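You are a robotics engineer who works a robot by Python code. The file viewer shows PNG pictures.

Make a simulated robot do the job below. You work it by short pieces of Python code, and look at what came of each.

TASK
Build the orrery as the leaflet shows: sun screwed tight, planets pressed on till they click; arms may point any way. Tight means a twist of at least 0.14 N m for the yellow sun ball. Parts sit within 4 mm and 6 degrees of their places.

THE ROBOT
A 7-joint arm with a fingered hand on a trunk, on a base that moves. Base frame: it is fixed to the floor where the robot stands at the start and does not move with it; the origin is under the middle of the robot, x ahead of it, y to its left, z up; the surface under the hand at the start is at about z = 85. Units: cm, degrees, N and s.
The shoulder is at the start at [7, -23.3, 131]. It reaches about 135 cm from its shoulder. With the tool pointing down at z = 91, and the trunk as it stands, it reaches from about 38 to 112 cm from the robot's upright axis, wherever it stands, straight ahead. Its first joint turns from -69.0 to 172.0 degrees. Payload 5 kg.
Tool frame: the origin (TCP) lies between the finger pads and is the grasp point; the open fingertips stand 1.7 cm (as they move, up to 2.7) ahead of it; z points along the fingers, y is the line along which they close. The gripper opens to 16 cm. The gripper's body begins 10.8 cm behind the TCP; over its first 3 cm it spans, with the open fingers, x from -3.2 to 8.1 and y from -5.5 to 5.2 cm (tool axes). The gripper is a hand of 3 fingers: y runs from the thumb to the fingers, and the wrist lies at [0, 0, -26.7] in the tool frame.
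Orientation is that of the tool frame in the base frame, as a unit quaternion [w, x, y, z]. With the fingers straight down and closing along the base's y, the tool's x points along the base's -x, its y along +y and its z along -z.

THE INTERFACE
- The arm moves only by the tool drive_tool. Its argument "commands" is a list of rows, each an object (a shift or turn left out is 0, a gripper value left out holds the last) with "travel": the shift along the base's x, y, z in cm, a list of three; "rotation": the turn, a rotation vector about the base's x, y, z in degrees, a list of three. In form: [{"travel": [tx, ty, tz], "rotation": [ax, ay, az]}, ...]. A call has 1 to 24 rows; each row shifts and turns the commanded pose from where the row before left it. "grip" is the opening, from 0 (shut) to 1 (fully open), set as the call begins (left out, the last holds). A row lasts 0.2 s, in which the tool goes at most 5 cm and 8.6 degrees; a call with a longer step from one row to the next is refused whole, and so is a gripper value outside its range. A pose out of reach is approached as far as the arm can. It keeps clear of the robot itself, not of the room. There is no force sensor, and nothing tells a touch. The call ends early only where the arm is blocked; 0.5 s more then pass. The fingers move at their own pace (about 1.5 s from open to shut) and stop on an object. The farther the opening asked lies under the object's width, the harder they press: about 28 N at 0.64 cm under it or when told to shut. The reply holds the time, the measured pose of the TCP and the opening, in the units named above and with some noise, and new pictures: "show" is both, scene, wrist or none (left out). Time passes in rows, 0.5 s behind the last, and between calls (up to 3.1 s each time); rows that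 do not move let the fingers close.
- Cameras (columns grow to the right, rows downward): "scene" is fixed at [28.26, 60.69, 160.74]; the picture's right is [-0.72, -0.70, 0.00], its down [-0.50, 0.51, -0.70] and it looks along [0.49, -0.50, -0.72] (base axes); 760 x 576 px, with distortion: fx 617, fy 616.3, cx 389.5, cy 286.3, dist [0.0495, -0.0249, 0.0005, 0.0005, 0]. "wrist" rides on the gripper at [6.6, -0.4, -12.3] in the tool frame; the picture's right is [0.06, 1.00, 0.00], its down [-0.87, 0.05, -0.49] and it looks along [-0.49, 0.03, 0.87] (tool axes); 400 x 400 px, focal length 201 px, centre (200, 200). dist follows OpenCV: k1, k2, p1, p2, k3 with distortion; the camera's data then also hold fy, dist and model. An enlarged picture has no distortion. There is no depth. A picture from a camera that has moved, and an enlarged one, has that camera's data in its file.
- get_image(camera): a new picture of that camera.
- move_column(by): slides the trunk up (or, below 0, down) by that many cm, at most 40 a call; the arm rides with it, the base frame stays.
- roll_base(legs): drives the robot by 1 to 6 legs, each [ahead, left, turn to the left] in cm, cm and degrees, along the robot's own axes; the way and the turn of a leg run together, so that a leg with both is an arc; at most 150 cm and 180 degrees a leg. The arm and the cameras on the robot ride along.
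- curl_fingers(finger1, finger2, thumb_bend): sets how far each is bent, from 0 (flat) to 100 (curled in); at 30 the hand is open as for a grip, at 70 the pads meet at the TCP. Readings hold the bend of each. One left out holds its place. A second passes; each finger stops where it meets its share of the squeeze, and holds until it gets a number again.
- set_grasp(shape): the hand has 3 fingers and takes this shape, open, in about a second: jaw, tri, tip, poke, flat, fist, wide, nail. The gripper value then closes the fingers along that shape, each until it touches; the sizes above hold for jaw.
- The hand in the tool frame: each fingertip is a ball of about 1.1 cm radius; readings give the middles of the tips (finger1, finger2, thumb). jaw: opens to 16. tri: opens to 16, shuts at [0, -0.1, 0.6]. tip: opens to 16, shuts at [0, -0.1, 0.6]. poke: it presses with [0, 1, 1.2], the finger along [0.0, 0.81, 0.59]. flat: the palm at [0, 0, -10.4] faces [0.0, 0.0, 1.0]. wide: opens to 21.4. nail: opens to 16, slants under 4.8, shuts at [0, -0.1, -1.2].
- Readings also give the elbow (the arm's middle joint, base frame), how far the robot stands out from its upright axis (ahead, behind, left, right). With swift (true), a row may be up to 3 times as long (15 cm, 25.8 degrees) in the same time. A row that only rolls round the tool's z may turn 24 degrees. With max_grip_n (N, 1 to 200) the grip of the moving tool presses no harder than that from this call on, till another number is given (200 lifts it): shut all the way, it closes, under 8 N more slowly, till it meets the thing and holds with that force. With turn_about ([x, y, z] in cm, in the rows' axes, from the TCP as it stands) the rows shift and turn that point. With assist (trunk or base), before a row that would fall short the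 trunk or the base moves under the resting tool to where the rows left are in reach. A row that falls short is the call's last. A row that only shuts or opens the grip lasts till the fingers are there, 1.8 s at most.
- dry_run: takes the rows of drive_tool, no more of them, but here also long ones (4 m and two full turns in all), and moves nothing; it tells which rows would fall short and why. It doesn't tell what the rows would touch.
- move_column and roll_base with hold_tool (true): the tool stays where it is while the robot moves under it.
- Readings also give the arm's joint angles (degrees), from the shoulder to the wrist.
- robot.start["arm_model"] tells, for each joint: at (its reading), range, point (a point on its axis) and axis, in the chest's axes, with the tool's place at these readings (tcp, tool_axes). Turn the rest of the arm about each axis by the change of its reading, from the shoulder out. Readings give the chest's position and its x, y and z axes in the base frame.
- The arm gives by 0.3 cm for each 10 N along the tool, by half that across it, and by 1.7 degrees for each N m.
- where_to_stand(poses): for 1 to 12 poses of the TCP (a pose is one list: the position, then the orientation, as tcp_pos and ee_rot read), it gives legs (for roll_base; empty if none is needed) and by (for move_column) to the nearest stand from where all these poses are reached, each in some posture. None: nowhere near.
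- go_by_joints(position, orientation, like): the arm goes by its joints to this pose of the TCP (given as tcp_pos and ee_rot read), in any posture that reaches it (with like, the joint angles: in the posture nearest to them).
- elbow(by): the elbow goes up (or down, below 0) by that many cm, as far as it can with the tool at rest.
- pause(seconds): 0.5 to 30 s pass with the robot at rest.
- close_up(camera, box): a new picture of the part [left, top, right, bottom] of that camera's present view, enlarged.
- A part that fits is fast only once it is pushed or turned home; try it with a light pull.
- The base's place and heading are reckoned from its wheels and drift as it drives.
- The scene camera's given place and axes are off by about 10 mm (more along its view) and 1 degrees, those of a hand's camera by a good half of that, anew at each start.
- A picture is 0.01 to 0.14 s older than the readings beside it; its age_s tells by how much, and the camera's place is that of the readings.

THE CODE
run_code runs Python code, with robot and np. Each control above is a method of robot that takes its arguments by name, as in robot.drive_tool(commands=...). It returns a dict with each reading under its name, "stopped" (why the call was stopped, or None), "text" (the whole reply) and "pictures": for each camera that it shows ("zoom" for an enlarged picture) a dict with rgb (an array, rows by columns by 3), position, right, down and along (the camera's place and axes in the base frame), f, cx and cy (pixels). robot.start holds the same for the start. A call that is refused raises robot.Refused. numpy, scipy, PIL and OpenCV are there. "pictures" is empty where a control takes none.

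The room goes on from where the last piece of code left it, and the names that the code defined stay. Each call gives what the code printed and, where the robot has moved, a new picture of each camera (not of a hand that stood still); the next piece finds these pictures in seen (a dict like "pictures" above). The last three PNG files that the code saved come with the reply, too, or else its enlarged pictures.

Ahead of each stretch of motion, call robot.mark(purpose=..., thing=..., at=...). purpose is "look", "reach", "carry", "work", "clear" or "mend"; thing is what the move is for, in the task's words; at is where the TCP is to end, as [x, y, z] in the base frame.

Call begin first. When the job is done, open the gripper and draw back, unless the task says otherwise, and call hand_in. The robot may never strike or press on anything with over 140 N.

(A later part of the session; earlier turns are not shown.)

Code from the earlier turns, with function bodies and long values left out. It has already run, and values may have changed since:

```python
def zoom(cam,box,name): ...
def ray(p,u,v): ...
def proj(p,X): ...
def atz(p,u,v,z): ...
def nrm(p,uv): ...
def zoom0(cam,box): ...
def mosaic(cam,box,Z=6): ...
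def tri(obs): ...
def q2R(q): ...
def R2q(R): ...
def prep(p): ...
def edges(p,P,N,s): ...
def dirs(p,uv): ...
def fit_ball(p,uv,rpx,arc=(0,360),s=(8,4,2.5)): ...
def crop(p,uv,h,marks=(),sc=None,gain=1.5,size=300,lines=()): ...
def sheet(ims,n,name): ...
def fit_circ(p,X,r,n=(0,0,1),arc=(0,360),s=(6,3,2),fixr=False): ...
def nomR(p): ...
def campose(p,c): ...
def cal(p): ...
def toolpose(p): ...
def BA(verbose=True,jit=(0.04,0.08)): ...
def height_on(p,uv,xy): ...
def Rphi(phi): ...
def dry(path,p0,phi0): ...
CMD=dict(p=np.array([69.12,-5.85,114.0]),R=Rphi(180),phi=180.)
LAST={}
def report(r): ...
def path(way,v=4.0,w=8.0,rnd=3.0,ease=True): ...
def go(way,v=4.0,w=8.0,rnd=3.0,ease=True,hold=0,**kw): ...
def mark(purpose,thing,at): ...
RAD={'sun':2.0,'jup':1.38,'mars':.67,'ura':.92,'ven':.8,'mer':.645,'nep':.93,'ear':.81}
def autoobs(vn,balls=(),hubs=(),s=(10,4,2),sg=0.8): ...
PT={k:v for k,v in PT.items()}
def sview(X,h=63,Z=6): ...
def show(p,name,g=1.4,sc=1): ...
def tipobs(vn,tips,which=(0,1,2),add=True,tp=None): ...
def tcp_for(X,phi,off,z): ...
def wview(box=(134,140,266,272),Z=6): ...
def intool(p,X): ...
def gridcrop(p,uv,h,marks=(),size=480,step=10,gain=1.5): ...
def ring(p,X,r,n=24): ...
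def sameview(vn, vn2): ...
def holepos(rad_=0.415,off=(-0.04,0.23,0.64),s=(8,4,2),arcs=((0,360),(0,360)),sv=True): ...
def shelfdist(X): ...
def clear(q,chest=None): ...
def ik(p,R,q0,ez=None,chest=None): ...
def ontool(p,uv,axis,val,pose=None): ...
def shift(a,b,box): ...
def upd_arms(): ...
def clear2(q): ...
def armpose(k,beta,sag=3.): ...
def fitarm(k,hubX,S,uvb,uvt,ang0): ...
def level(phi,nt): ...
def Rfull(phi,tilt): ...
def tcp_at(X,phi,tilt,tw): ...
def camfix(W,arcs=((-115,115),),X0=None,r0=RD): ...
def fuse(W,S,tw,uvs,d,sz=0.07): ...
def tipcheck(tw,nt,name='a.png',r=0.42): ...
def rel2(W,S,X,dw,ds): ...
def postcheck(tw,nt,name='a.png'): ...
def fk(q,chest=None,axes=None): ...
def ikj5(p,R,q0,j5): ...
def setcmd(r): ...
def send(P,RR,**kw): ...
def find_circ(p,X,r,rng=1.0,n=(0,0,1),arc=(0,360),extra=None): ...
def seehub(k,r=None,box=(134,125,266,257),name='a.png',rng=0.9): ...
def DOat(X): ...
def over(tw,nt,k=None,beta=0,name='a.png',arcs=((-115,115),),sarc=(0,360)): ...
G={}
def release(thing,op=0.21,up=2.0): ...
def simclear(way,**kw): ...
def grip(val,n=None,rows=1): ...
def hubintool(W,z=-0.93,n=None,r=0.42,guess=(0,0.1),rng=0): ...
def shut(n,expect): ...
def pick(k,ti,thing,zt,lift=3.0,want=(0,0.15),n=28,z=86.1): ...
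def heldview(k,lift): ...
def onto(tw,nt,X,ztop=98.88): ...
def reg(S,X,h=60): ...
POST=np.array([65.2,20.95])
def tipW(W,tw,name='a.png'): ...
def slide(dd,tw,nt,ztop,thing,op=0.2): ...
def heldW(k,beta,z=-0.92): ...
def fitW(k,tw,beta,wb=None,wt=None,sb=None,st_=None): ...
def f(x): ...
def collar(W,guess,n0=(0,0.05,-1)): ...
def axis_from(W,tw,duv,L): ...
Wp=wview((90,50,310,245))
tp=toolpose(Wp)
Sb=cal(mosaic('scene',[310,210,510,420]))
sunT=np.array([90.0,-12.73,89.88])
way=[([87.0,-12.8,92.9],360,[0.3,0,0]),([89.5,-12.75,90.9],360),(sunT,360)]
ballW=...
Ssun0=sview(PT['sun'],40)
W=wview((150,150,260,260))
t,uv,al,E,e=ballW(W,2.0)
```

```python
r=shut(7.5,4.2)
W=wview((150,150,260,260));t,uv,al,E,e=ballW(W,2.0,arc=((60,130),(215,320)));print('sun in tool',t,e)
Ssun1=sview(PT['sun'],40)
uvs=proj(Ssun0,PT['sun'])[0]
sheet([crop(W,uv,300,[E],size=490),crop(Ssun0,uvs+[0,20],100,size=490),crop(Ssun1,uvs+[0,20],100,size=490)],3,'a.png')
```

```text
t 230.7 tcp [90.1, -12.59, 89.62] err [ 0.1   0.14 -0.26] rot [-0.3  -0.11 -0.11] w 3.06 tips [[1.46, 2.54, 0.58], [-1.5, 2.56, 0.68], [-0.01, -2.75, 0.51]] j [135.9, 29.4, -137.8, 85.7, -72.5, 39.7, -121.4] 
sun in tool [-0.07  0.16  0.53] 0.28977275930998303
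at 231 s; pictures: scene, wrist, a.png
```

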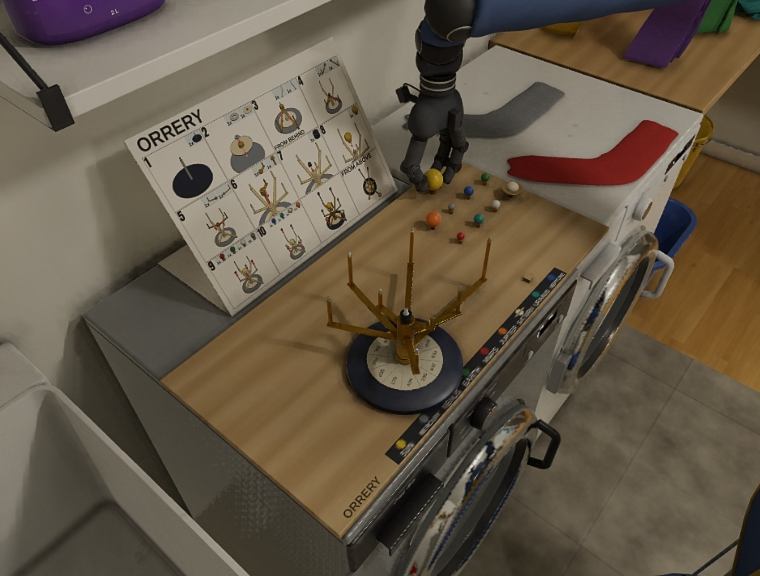

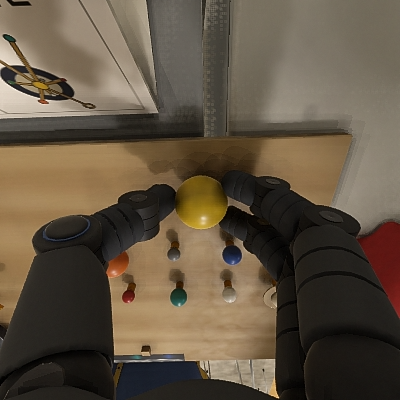

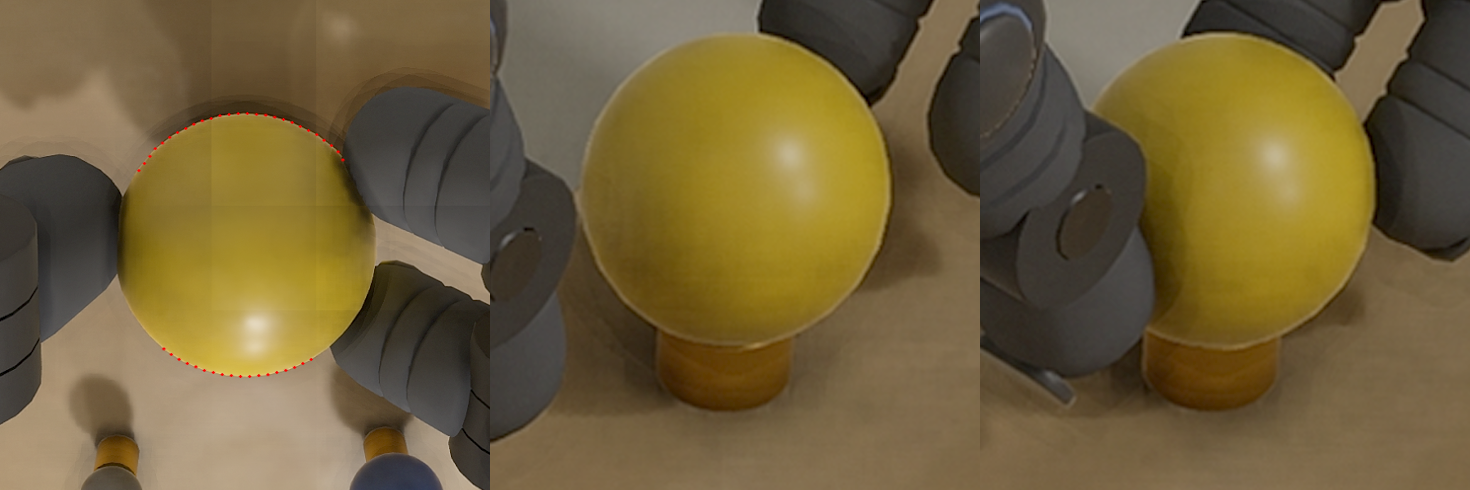

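```python
tsun=np.array([-0.07,0.16,0.55]);ph=441;tl=np.array([0.2,0.1,0])
hov=tcp_at(np.r_[POST+[-0.1,-0.42],98.79+0.8+2.9+0.22],ph,tl,tsun);print(hov)
way=[(sunT+[-0.3,0,0.9],360),([86.3,-12.7,94.0],360),([80,-7,103.5],372),([70,11,105.5],420,tl),(hov+[0.3,-0.6,1.3],ph),(hov,ph)]
q=np.array(LAST['joint angles']);P_,RR_,k_=path(way,3.5,8.0,2.0)
for a,b in zip(P_,RR_):
    q,e=ik(a+[-0.5,0.35,0.1],b,q);print(a.round(1),q.round(0),clear2(q))
```

```text
[ 64.95  20.62 103.26]
[ 88.9 -12.7  91.6] [ 137.   30. -138.   86.  -73.   41. -122.] 3.16
[ 86.5 -12.5  94. ] [ 140.   30. -137.   89.  -75.   42. -121.] 4.79
[ 84.6 -11.2  96.5] [ 142.   30. -136.   90.  -76.   43. -123.] 4.32
[82.9 -9.6 99.1] [ 144.   29. -135.   91.  -77.   45. -125.] 4.81
[ 81.2  -8.1 101.7] [ 146.   27. -135.   91.  -78.   47. -127.] 6.1
[ 79.4  -5.9 103.6] [ 147.   26. -134.   92.  -78.   49. -131.] 7.69
[ 77.8  -3.  103.9] [ 148.   24. -132.   93.  -77.   50. -135.] 9.13
[ 76.1  -0.1 104.3] [ 148.   23. -131.   94.  -75.   51. -139.] 10.58
[ 74.5   2.9 104.6] [ 148.   21. -130.   95.  -74.   52. -143.] 12.04
[ 72.9   5.8 104.9] [ 149.   19. -128.   95.  -72.   53. -148.] 13.52
[ 71.2   8.8 105.3] [ 149.   17. -127.   96.  -71.   54. -152.] 15.02
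[ 69.6  11.8 105.4] [ 149.   15. -126.   96.  -69.   54. -156.] 16.54
[ 68.   14.8 105.1] [ 149.   13. -125.   96.  -67.   55. -160.] 18.04
[ 66.4  17.8 104.8] [ 149.   11. -123.   96.  -65.   55. -163.] 19.56
[ 65.2  20.  104.3] [ 148.    9. -122.   96.  -64.   55. -165.] 20.68
[ 65.   20.6 103.3] [ 148.    9. -122.   96.  -64.   54. -164.] 20.86
at 231 s; pictures: none, as the robot has not moved
```

```python
mark('carry','sun',hov+[0,0,-1.3])
way[0]=(sunT+[-0.3,0,1.2],360)
r=go(way,v=3.3,rnd=2.0,grip=0,max_grip_n=10)
W=wview((110,90,290,270));S=sview(np.r_[POST,98.5],45)
show(W,'a.png',sc=0.8);show(S,'b.png',sc=2)
```

```text
t 234.6 tcp [65.04, 20.58, 103.19] err [ 0.09 -0.04 -0.07] rot [-0.08 -0.6  -0.25] w 3.06 tips [[1.46, 2.54, 0.58], [-1.5, 2.56, 0.68], [-0.01, -2.75, 0.51]] j [148.3, 9.2, -122.0, 97.0, -62.9, 53.7, -163.3]
at 235 s; pictures: scene, wrist, a.png, b.png
```

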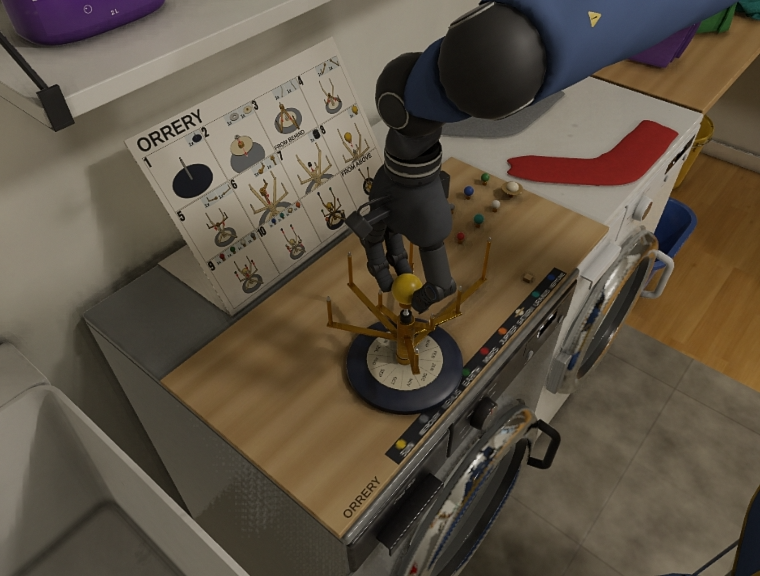

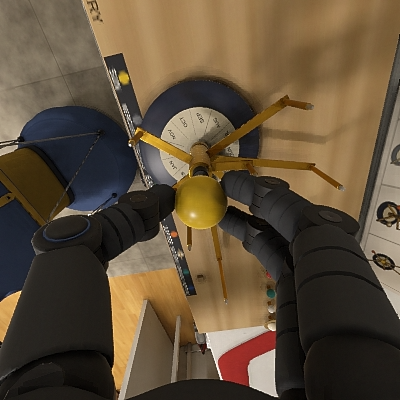

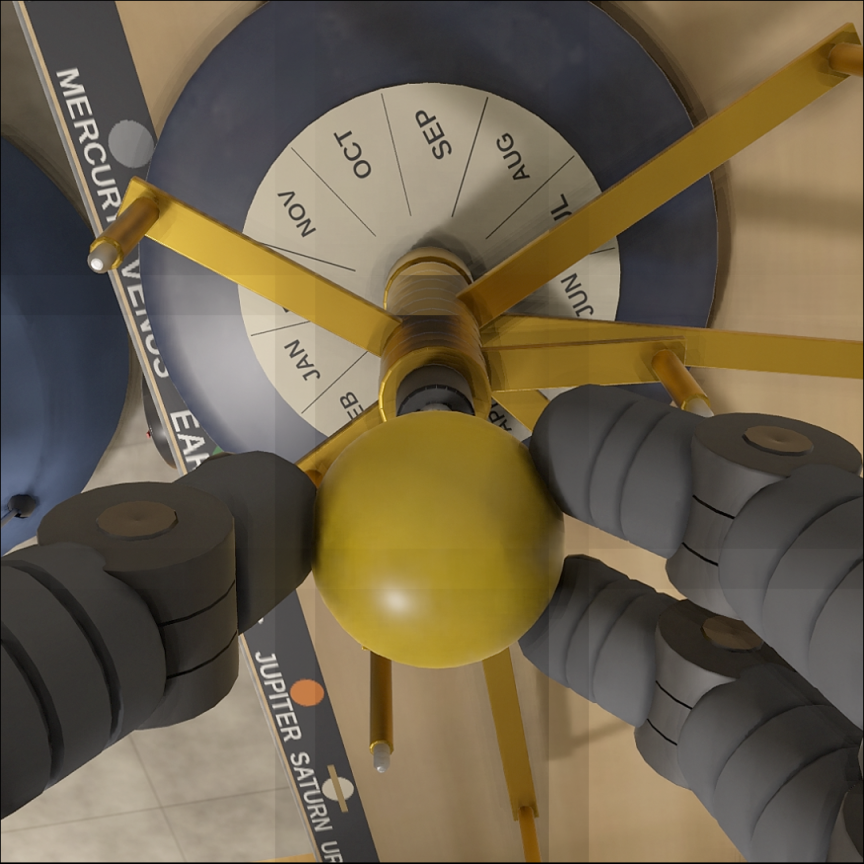

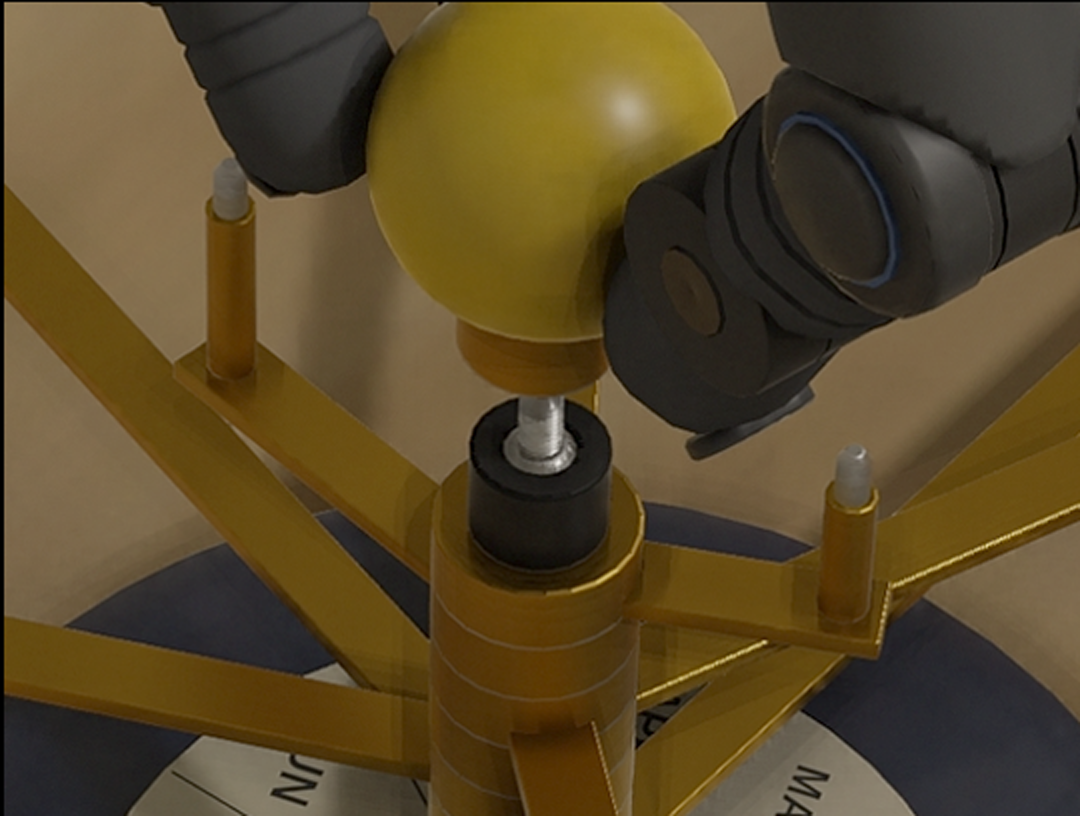

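```python
def ballS(S,X,r,arc=(0,360),s=(8,4,2.5)):
    uv=proj(S,X)[0];uv2,al,E,e=fit_ball(S,uv,r*S['f']/((np.array(X)-S['position'])@S['along']),arc=arc,s=s);return uv2,al,E,e
# reference: standing sun
uv0,al0,E0,e0=ballS(Ssun0,PT['sun'],2.0,arc=((100,170),(190,410)))
c0=atz(Ssun0,*uv0,PT['sun'][2]);print(c0,np.linalg.norm(c0-Ssun0['position'])*np.sin(al0),e0)
Xb,rb,Eb,eb=fit_circ(Ssun0,np.r_[c0[:2],86.17],0.88,arc=(-88,88));print('stem',Xb-c0,rb,eb)
uv1,al1,E1,e1=ballS(Ssun1,PT['sun'],2.0,arc=((-100,-20),(20,100)))
c1=atz(Ssun1,*uv1,PT['sun'][2]);Xb1,rb1,Eb1,eb1=fit_circ(Ssun1,np.r_[c1[:2],86.17],rb,arc=(-70,88),fixr=True);print('gripped',c1-c0,Xb1-c1,eb1)
S=sview(np.r_[POST,100.5],45)
Xc=np.r_[POST,102.55]
uv2,al2,E2,e2=ballS(S,Xc,2.0,arc=((75,190),(215,350)),s=(12,5,2.5))
t,uvw,alw,Ew,ew=ballW(W,2.0,arc=((60,130),(215,320)));print('sun in tool',t,ew)
off,rd,ed,Ed=camfix(W,arcs=((-70,-5),(5,65),(85,110)));print('camoff',off,rd,ed)
W2=dict(W);W2['position']=W['position']+off
Xc,res=tri([(W2,uvw),(S,uv2)]);print('centre',Xc,res,'by size',W2['position']+ray(W2,*uvw)[1]*2.0/np.sin(alw))
Xs,rs,Es,es=fit_circ(S,Xc-[0,0,2.91],rb,arc=(-88,55),fixr=True,s=(12,5,2));print('mouth',Xs,Xs-Xc,es)
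Xk,rk,Ek,ek=fit_circ(S,np.r_[POST,97.75],0.8,arc=((-150,150),));print('collar',Xk,rk,ek)
sheet([crop(Ssun0,uv0+[0,20],100,[E0,Eb],size=490),crop(Ssun1,uv0+[0,20],100,[E1,Eb1],size=490),crop(S,uv2+[0,70],170,[E2,Es,Ek],size=490),crop(W,uvw+[0,-200],400,[Ew,Ed],size=490)],2,'a.png')
```

```text
[ 90.15 -12.6   89.08] 1.9943878088577824 0.42298072120463814
stem [-0.01  0.03 -2.91] 0.8457048588316234 0.10642875729409218
gripped [0.07 0.07 0.  ] [-0.03 -0.02 -2.91] 0.12541371837143364
sun in tool [-0.06  0.14  0.5 ] 0.2059641913251653
camoff [0.26 0.3  0.06] 5.512841346608533 0.14343959375921286
centre [ 65.16  20.9  102.56] [0.014, 0.014] by size [ 65.17  20.98 102.66]
mouth [65.23 20.98 99.65] [ 0.07  0.08 -2.91] 0.4270171678709216
collar [65.23 20.89 97.75] 0.7988851787617948 0.1227231424914624
at 235 s; pictures: a.png
```

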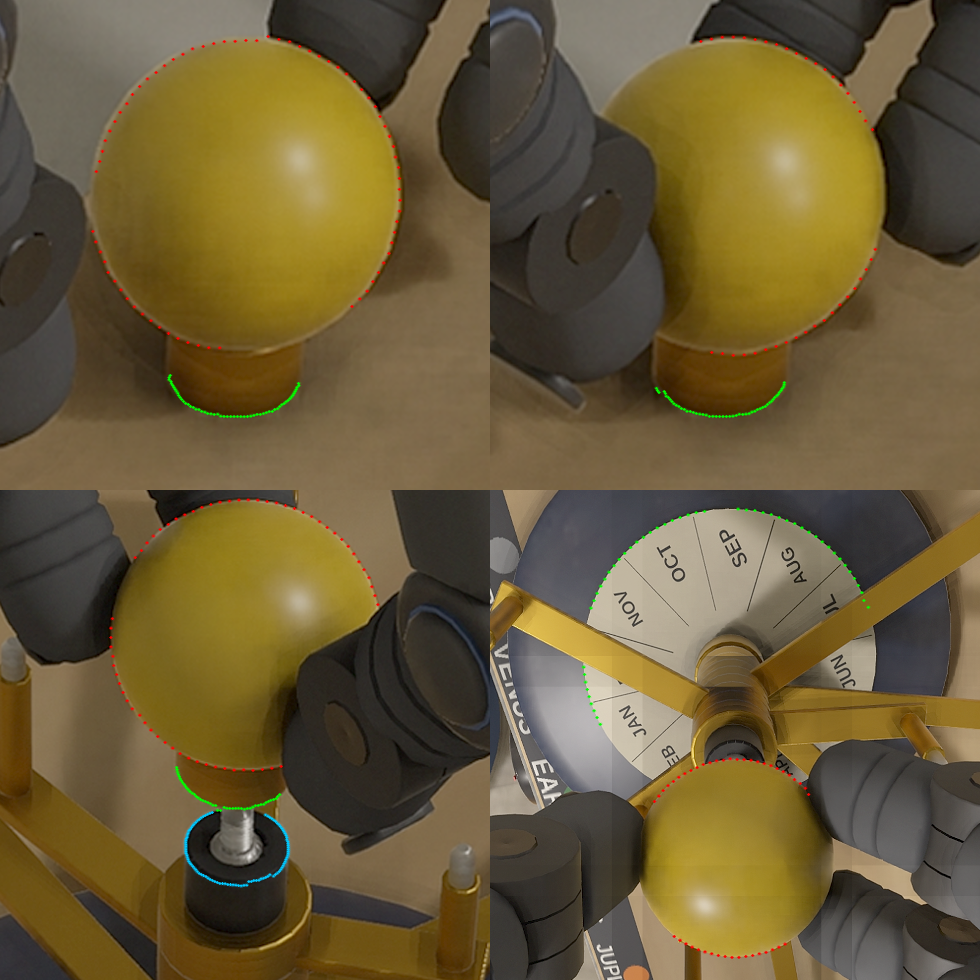

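```python
tm=tsun+[0,0,2.91]
mouth_cmd=CMD['p']+CMD['R']@tm
tl=CMD['tilt']+[-0.7,1.3,0]
def sunstate(z=None,name=None,arcs=((75,190),(215,350)),warcs=((-70,-5),(5,65),(85,110))):
    W=wview((140,95,265,240));S=sview(np.r_[POST,100],45)
    t,uvw,alw,Ew,ew=ballW(W,2.0,arc=((60,130),(215,320)))
    off,rd,ed,Ed=camfix(W,arcs=warcs);W2=dict(W);W2['position']=W['position']+off
    X0=W2['position']+ray(W2,*uvw)[1]*2.0/np.sin(alw)
    uv2,al2,E2,e2=ballS(S,X0,2.0,arc=arcs,s=(10,5,2.5))
    Xc,res=tri([(W2,uvw),(S,uv2)])
    o,d=ray(S,*uv2);s=(POST-o[:2])@d[:2]/(d[:2]@d[:2]);Xa=o+s*d
    print('in tool',t,'centre',Xc,res,'on axis',Xa,'e',round(e2,2),round(ed,2),'off',off)
    if name: sheet([crop(S,uv2+[0,60],170,[E2],size=600),crop(W,uvw+[0,-200],400,[Ew,Ed],size=600)],2,name)
    return W,S,Xc
m1=mouth_cmd+[-0.03,-0.06,-0.55];m2=mouth_cmd+[-0.03,-0.06,-1.15]
r=go([(tcp_at(m1,ph,tl,tm),ph,tl),(tcp_at(m2,ph,tl,tm),ph,tl)],v=0.35,rnd=0.1)
W,S,Xc=sunstate(name='a.png')
```

```text
t 235.9 tcp [65.01, 20.82, 102.01] err [ 0.01  0.22 -0.1 ] rot [ 0.1  -0.23 -0.24] w 3.06 tips [[1.46, 2.54, 0.58], [-1.48, 2.64, 0.58], [-0.01, -2.75, 0.51]] j [147.2, 8.8, -122.4, 96.6, -62.9, 54.6, -163.7] 
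in tool [-0.06  0.13  0.5 ] centre [ 65.19  20.99 101.43] [0.013, 0.013] on axis [ 65.21  20.96 101.4 ] e 0.19 0.15 off [0.04 0.32 0.06]
at 236 s; pictures: scene, wrist, a.png
```

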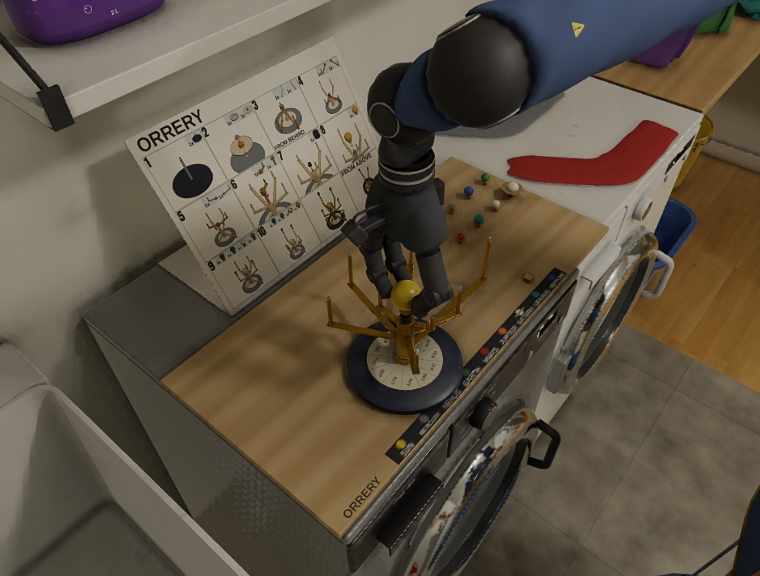

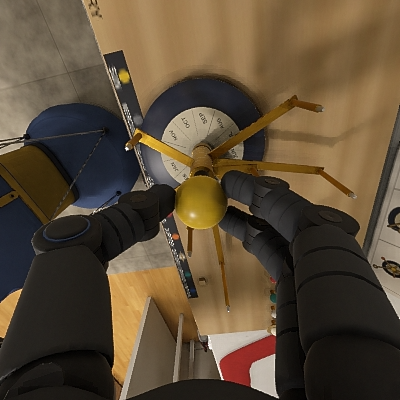

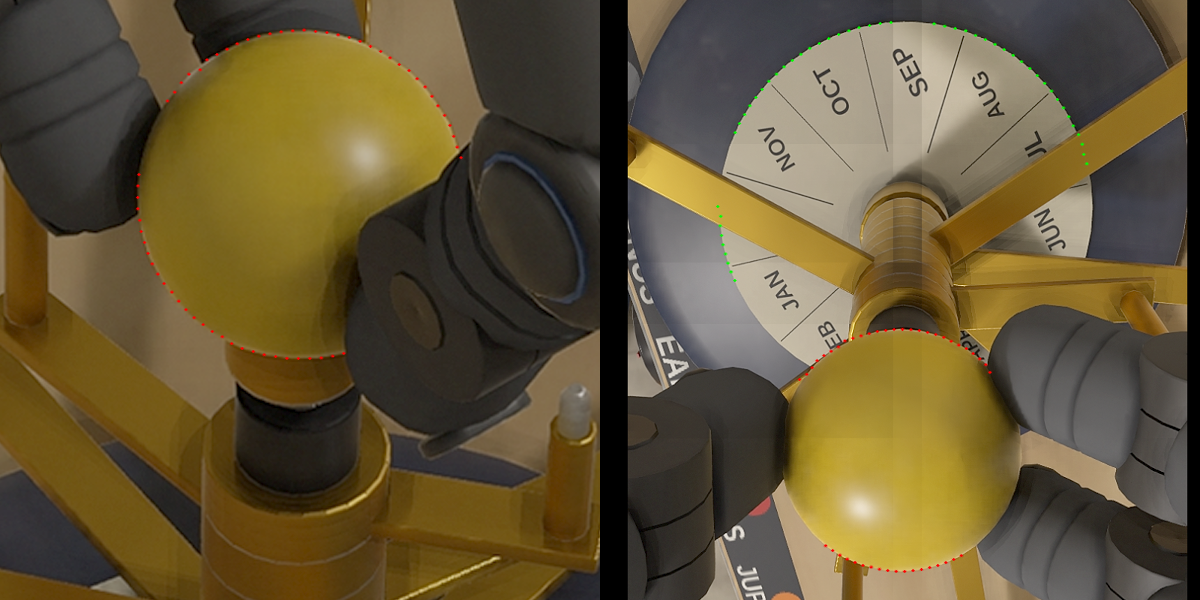

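```python
mark('work','sun',CMD['p']+[0,0,-0.75])
r=go([(CMD['p']+[-0.01,-0.04,-0.35],ph)],v=0.2)
W,S,Xc=sunstate(name='a.png')
```

```text
t 236.9 tcp [65.15, 20.72, 101.79] err [0.16 0.16 0.03] rot [ 0.03 -0.15 -0.24] w 2.69 tips [[1.51, 2.21, 0.53], [-1.45, 2.18, 0.55], [0.03, -2.38, 0.39]] j [147.0, 8.9, -122.5, 96.7, -62.8, 54.4, -163.6] 
in tool [-0.06  0.12  0.59] centre [ 65.23  20.9  101.07] [0.022, 0.022] on axis [ 65.18  20.93 101.16] e 0.39 0.14 off [ 0.09  0.35 -0.1 ]
at 237 s; pictures: scene, wrist, a.png
```

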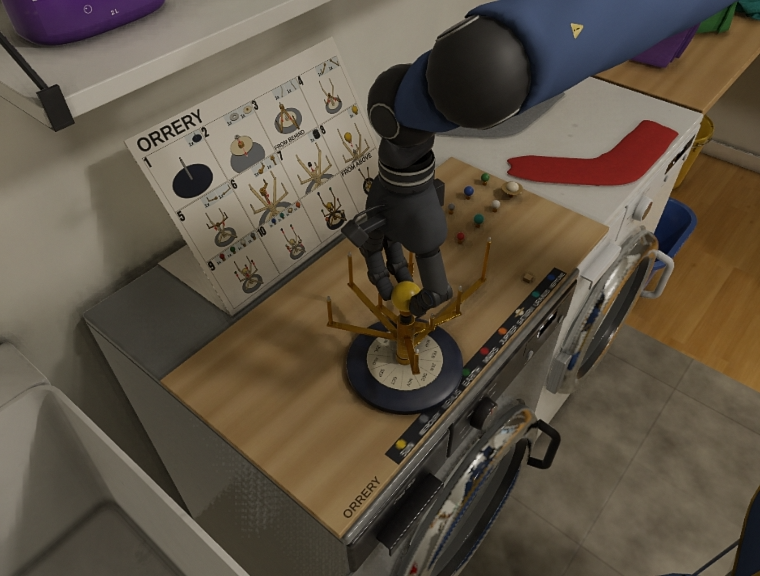

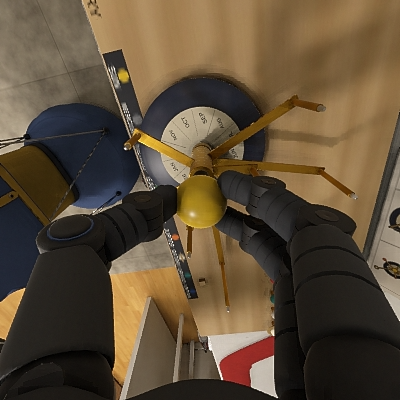

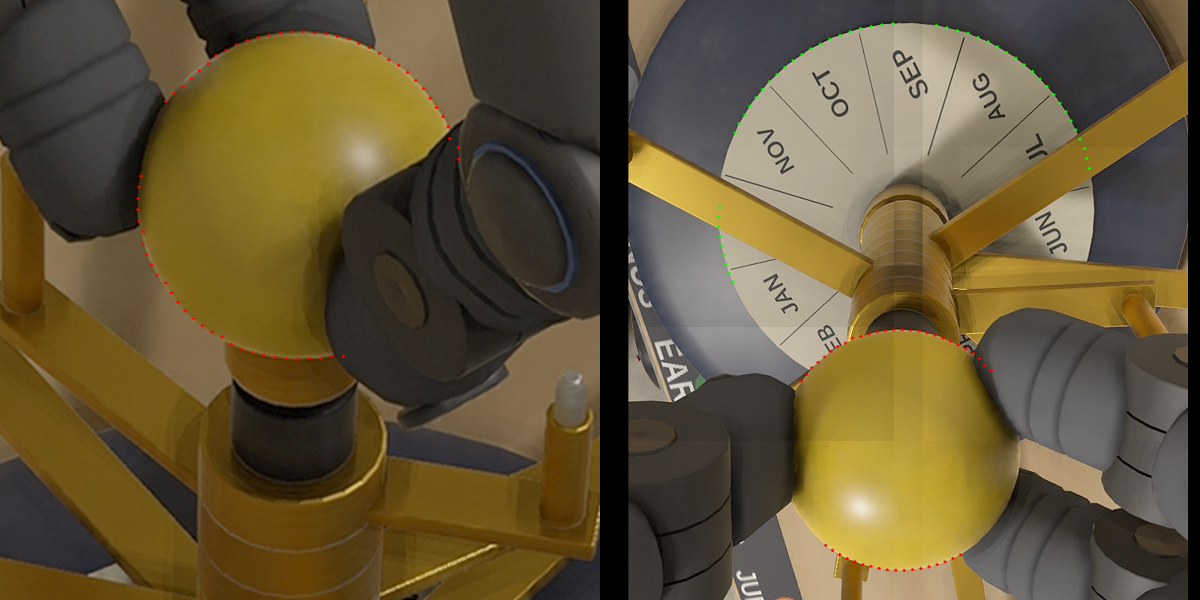

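```python
tsun=np.array([-0.05,0.12,0.55]);Ccmd=CMD['p']+CMD['R']@tsun;print(Ccmd)
def screw(dphi,dz,tilt1=None,w=8.0,**kw):
    n=int(np.ceil(abs(dphi)/w+1.2));wt=np.ones(n);wt[0]=0.5;wt[-1]=0.4;s=np.cumsum(wt)/wt.sum()
    t0=np.array(CMD['tilt']);t1=t0 if tilt1 is None else np.array(tilt1,float);ph0=CMD['phi'];C=CMD['p']+CMD['R']@tsun
    RR=[Rfull(ph0+dphi*x,t0+(t1-t0)*x) for x in s];P=[C+[0,0,dz*x]-R@tsun for x,R in zip(s,RR)]
    r=send(P,RR,**kw);CMD['phi']=ph0+dphi;CMD['tilt']=t1;return r
Sref=S
r=screw(-111,-0.06,[0,0.15,0])
W,S,Xc=sunstate(name='a.png',arcs=((0,360),),warcs=((-100,100),))
```

```text
[ 65.09  20.49 101.21]
t 240.5 tcp [65.45, 20.76, 101.8] err [0.26 0.19 0.1 ] rot [-0.16  0.13 -0.27] w 2.66 tips [[1.51, 2.21, 0.53], [-1.54, 2.27, 0.6], [0.03, -2.38, 0.39]] j [142.8, 11.0, -115.7, 95.8, -71.8, 50.0, -56.0] 
in tool [-0.07  0.14  0.66] centre [ 65.21  20.91 101.11] [0.006, 0.006] on axis [ 65.19  20.94 101.14] e 0.38 0.3 off [-0.02  0.31  0.02]
at 241 s; pictures: scene, wrist, a.png
```

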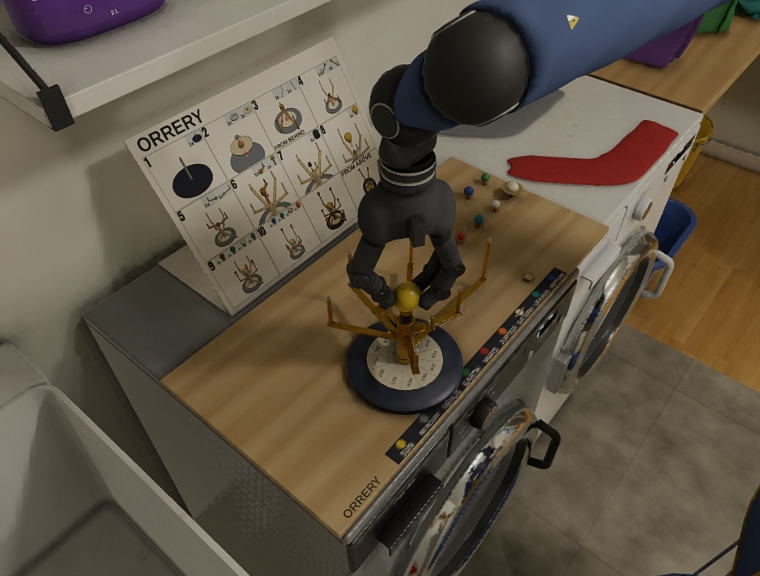

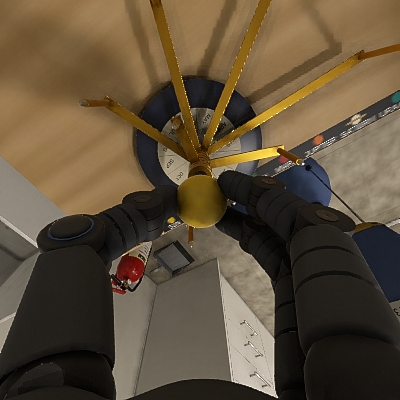

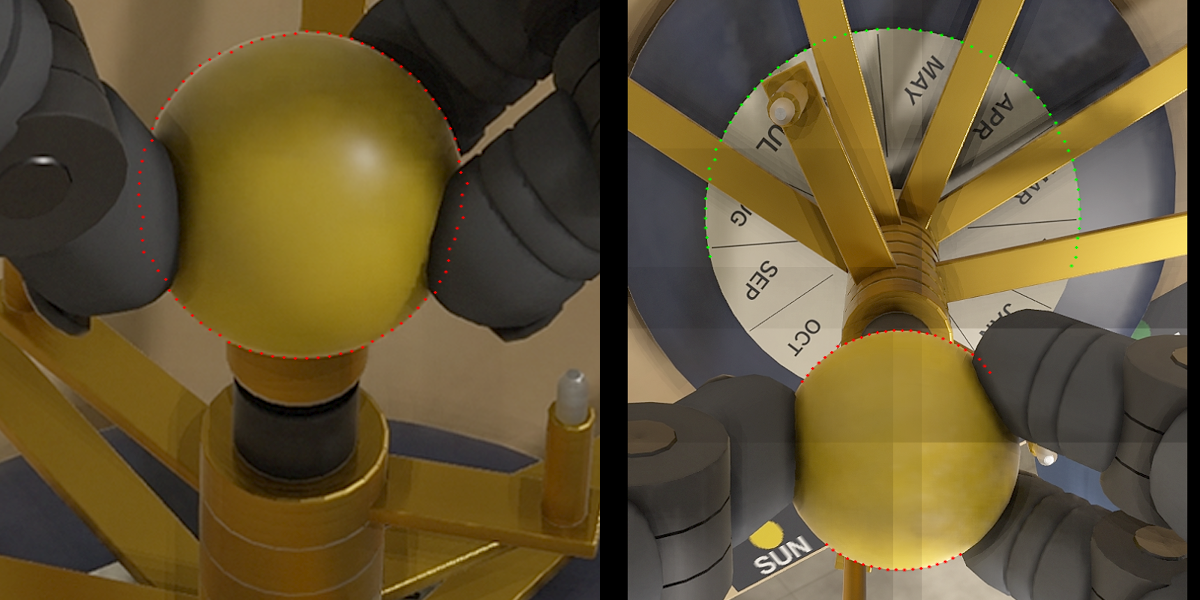

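```python
def gap(S,name=None,a1=(-85,85),a2=(-85,85),z0=98.2):
    Xs,rs,Es,es=fit_circ(S,np.r_[POST+[0.02,-0.04],z0],0.846,arc=a1,fixr=True,s=(4,2.5,2))
    Xk,rk,Ek,ek=fit_circ(S,np.r_[POST+[0.02,-0.04],96.62],0.8,arc=a2,fixr=True,s=(6,3,2))
    a,b=proj(S,Xs)[0],proj(S,Xk)[0];sc=proj(S,np.r_[POST,97])[0]-proj(S,np.r_[POST,98])[0]
    g=(b-a)[1]/sc[1];print('mouth uv',a,'collar foot uv',b,'height over collar foot %.3f'%g,'side %.3f'%((a-b)[0]/45+g*sc[0]/45),round(es,2),round(ek,2))
    return crop(S,(a+b)/2+[0,15],75,[Es,Ek],size=600,gain=2)
sheet([gap(Sref,a1=(-85,50)),gap(S)],2,'a.png')
```

```text
mouth uv [269.86 262.11] collar foot uv [269.3  305.59] height over collar foot 1.484 side -0.013 0.18 0.16
mouth uv [270.32 262.98] collar foot uv [269.08 305.64] height over collar foot 1.456 side 0.003 0.4 0.15
at 241 s; pictures: a.png
```

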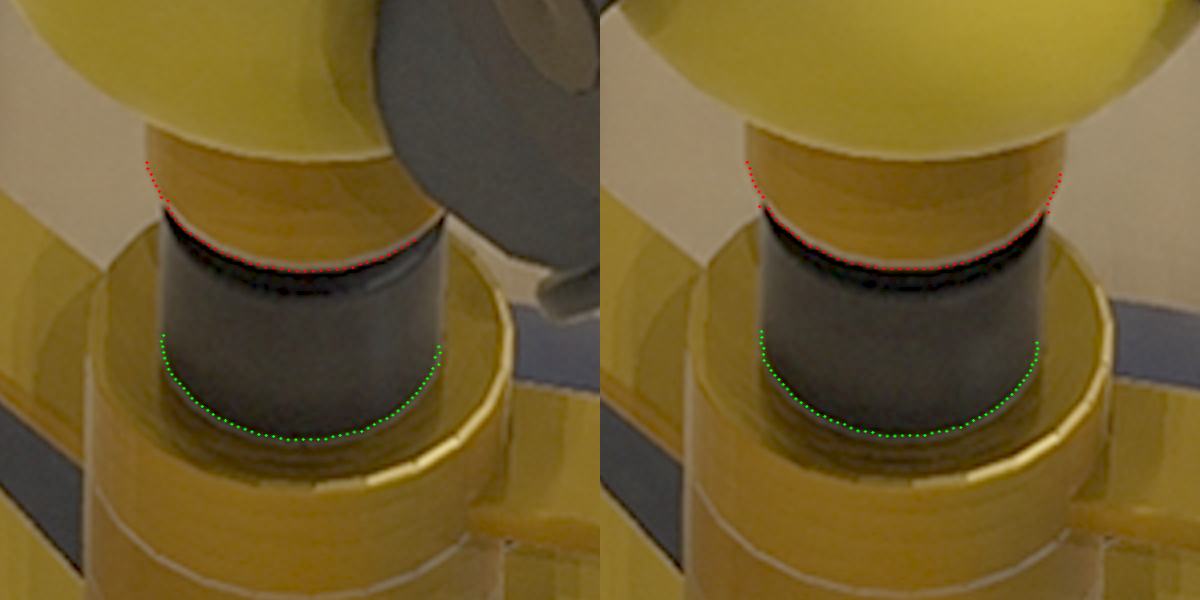

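```python
try:
    r=screw(-218,-0.02,w=16)
except robot.Refused as e:
    print('refused',e)
S=sview(np.r_[POST,100],45)
sheet([gap(S),crop(S,proj(S,np.r_[POST,99.5])[0],200,size=600)],2,'a.png')
```

```text
t 244.0 tcp [65.0, 20.66, 101.77] err [0.04 0.17 0.09] rot [ 0.22 -0.44 -0.4 ] w 2.69 tips [[1.51, 2.21, 0.53], [-1.55, 2.21, 0.57], [-0.05, -2.53, 0.38]] j [141.5, 12.0, -113.2, 96.4, -74.0, 48.1, 162.2] 
mouth uv [270.4  264.39] collar foot uv [269.18 305.69] height over collar foot 1.410 side 0.003 0.36 0.17
at 244 s; pictures: scene, wrist, a.png
```

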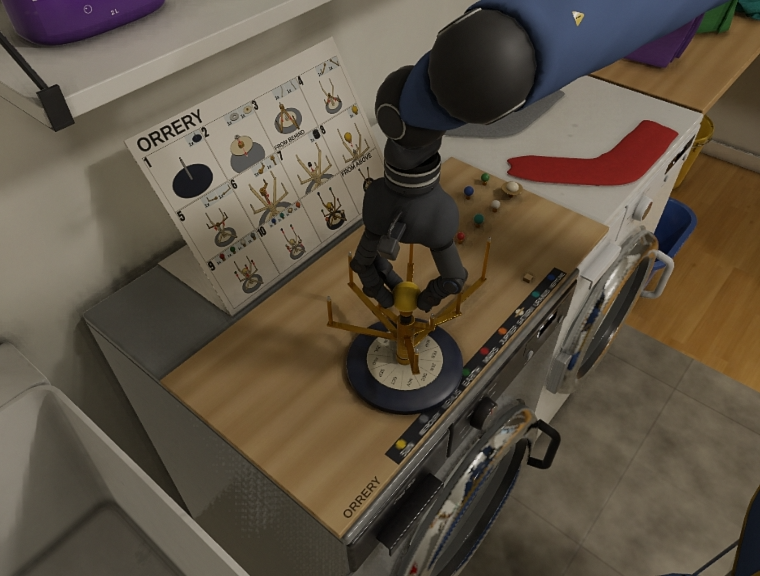

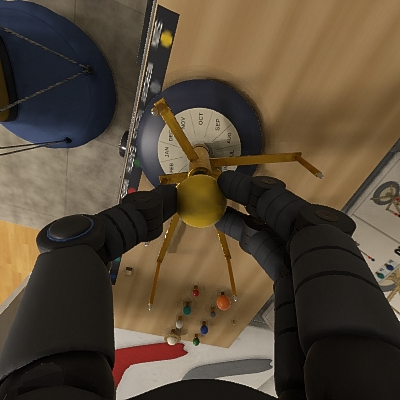

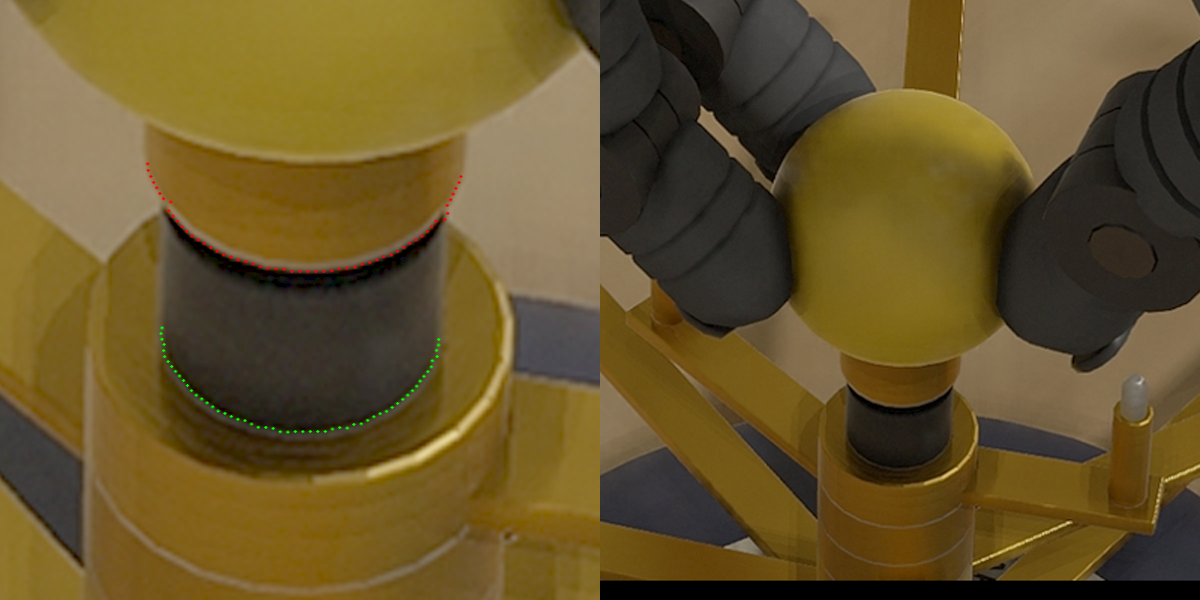

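```python
Xk,rk,Ek,ek=fit_circ(Sb,np.r_[POST+[0.02,-0.04],96.62],0.8,arc=(-85,85),fixr=True,s=(6,3,2))
Xt,rt,Et,et=fit_circ(Sb,np.r_[POST+[0.02,-0.04],97.75],0.8,arc=((-150,150),),fixr=True,s=(4,3,2))
Xh,rh,Eh,eh=fit_circ(Sb,np.r_[POST+[0.02,-0.04],97.75],0.39,arc=((-100,100),),s=(3,2,1.5))
sc=proj(Sb,np.r_[POST,97])[0]-proj(Sb,np.r_[POST,98])[0]
print('collar h',(proj(Sb,Xk)-proj(Sb,Xt))[0,1]/sc[1],'shoulder',(proj(Sb,Xk)-proj(Sb,Xh))[0,1]/sc[1],rh)
sheet([crop(Sb,proj(Sb,Xt)[0],60,[Ek,Et,Eh],size=700,gain=2),crop(Sb,proj(Sb,Xt)[0],60,size=700,gain=2)],2,'a.png')
```

```text
collar h 1.1335467588124581 shoulder 1.1536744518442494 0.40287727806097856
at 244 s; pictures: a.png
```

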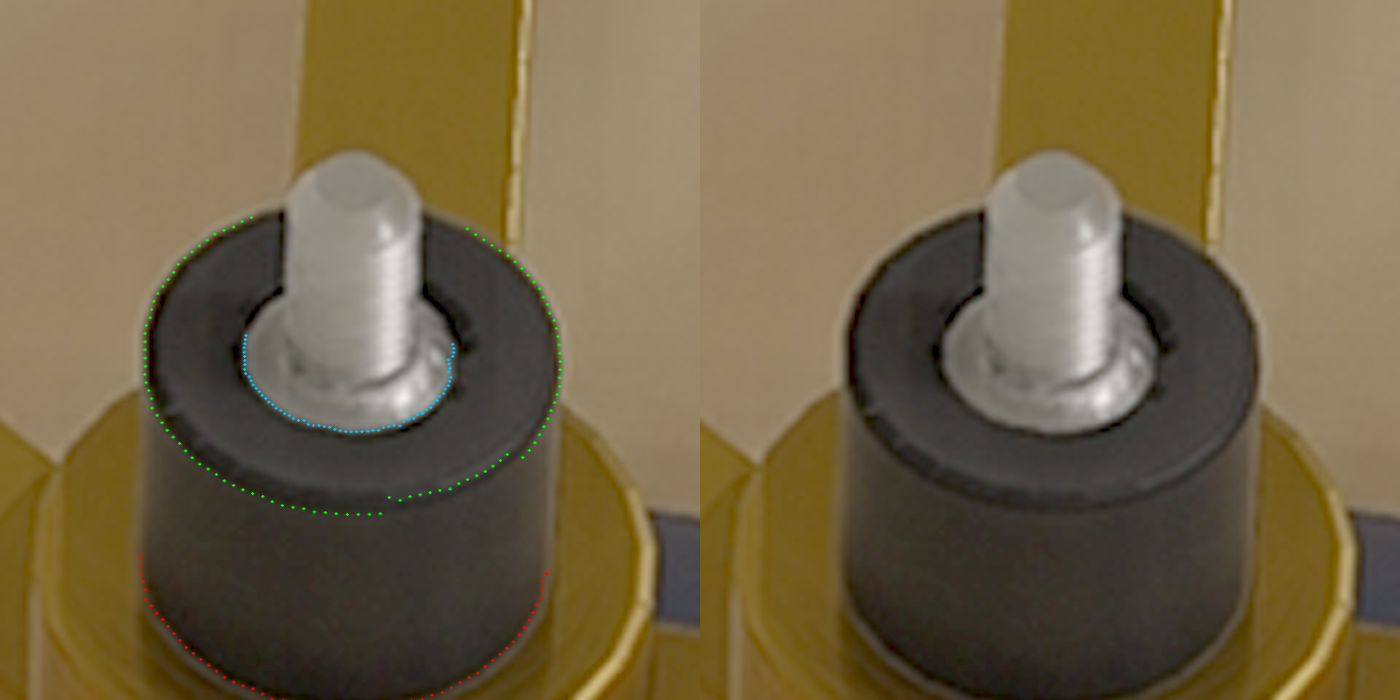

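```python
def regrip(dphi=330,n=10):
    mark('work','sun',CMD['p'])
    N=int(np.ceil(dphi/22+1.2));wt=np.ones(N);wt[0]=0.4;wt[-1]=0.4;s=np.r_[0,0,np.cumsum(wt)/wt.sum()]
    ph0=CMD['phi'];C=CMD['p']+CMD['R']@tsun
    RR=[Rfull(ph0+dphi*x,CMD['tilt']) for x in s];P=[C-R@tsun for R in RR]
    r=send(P,RR,grip=0.32);CMD['phi']=ph0+dphi
    return grip(0,n,rows=3)
r=regrip(331)
W,S,Xc=sunstate(name='b.png');g1=gap(S,a1=(-85,50))
print(r['grip_width'])
```

```text
t 249.1 tcp [64.93, 20.77, 101.64] err [-0.05  0.21 -0.04] rot [-0.09 -0.23 -0.29] w 5.17 tips [[1.46, 3.6, 0.54], [-1.51, 3.58, 0.56], [0.09, -3.76, 0.45]] j [160.7, -0.9, -144.9, 101.0, -22.0, 60.6, -145.4] 
t 251.0 tcp [64.94, 20.73, 101.61] err [-0.04  0.17 -0.07] rot [-0.17 -0.3  -0.54] w 3.16 tips [[1.49, 2.49, 0.59], [-1.52, 2.57, 0.63], [-0.02, -2.92, 0.49]] j [160.7, -0.9, -144.9, 101.0, -22.0, 60.6, -145.3] 
in tool [-0.08  0.11  0.54] centre [ 65.21  20.92 101.06] [0.004, 0.004] on axis [ 65.19  20.94 101.09] e 0.14 0.16 off [ 0.13  0.26 -0.03]
mouth uv [270.18 264.19] collar foot uv [269.26 305.76] height over collar foot 1.419 side -0.004 0.21 0.12
3.16
at 251 s; pictures: scene, wrist, b.png
```

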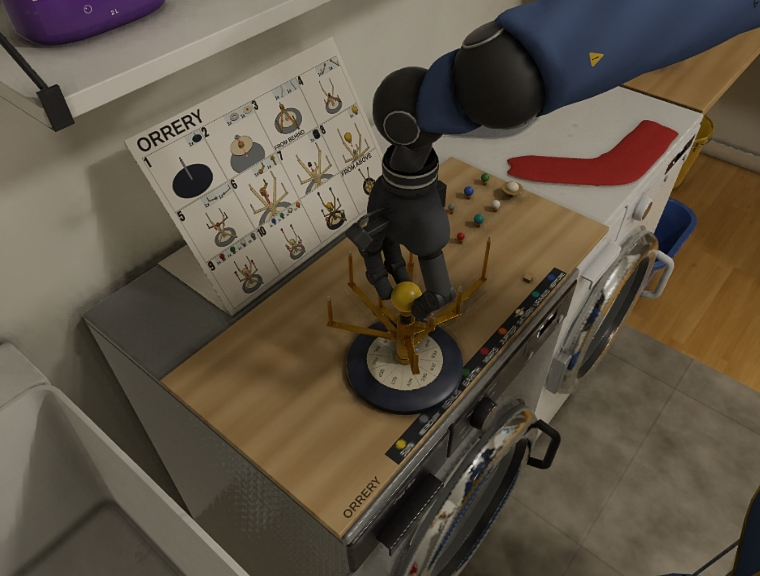

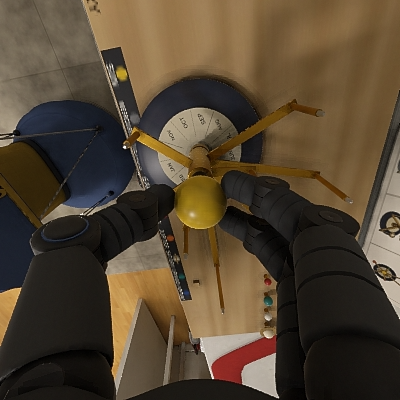

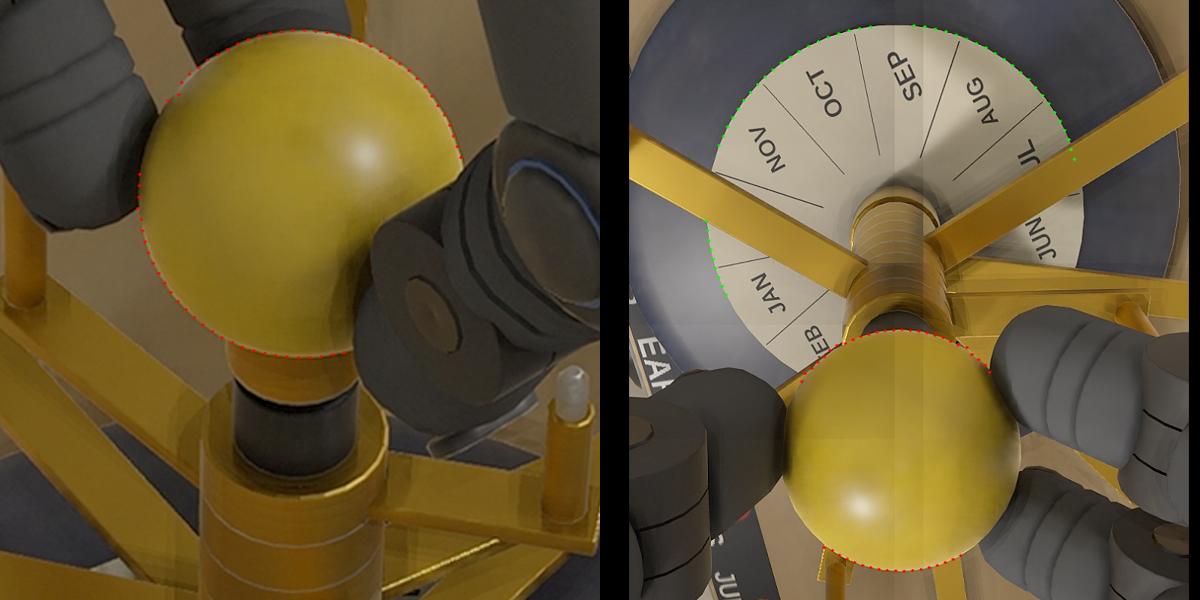

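```python
Sprev=S
r=screw(-331,-0.07,w=16)
S=sview(np.r_[POST,100],45)
sheet([gap(S),crop(S,proj(S,np.r_[POST,99.5])[0],200,size=600)],2,'a.png')
```

```text
t 255.8 tcp [65.02, 20.76, 101.55] err [ 0.06  0.27 -0.06] rot [ 0.22 -0.44 -0.49] w 3.25 tips [[1.56, 2.38, 0.6], [-1.46, 2.42, 0.62], [-0.01, -2.82, 0.34]] j [141.6, 12.0, -113.4, 96.7, -73.3, 48.1, 162.8] 
mouth uv [270.35 266.4 ] collar foot uv [269.11 305.66] height over collar foot 1.340 side 0.005 0.3 0.09
at 256 s; pictures: scene, wrist, a.png
```

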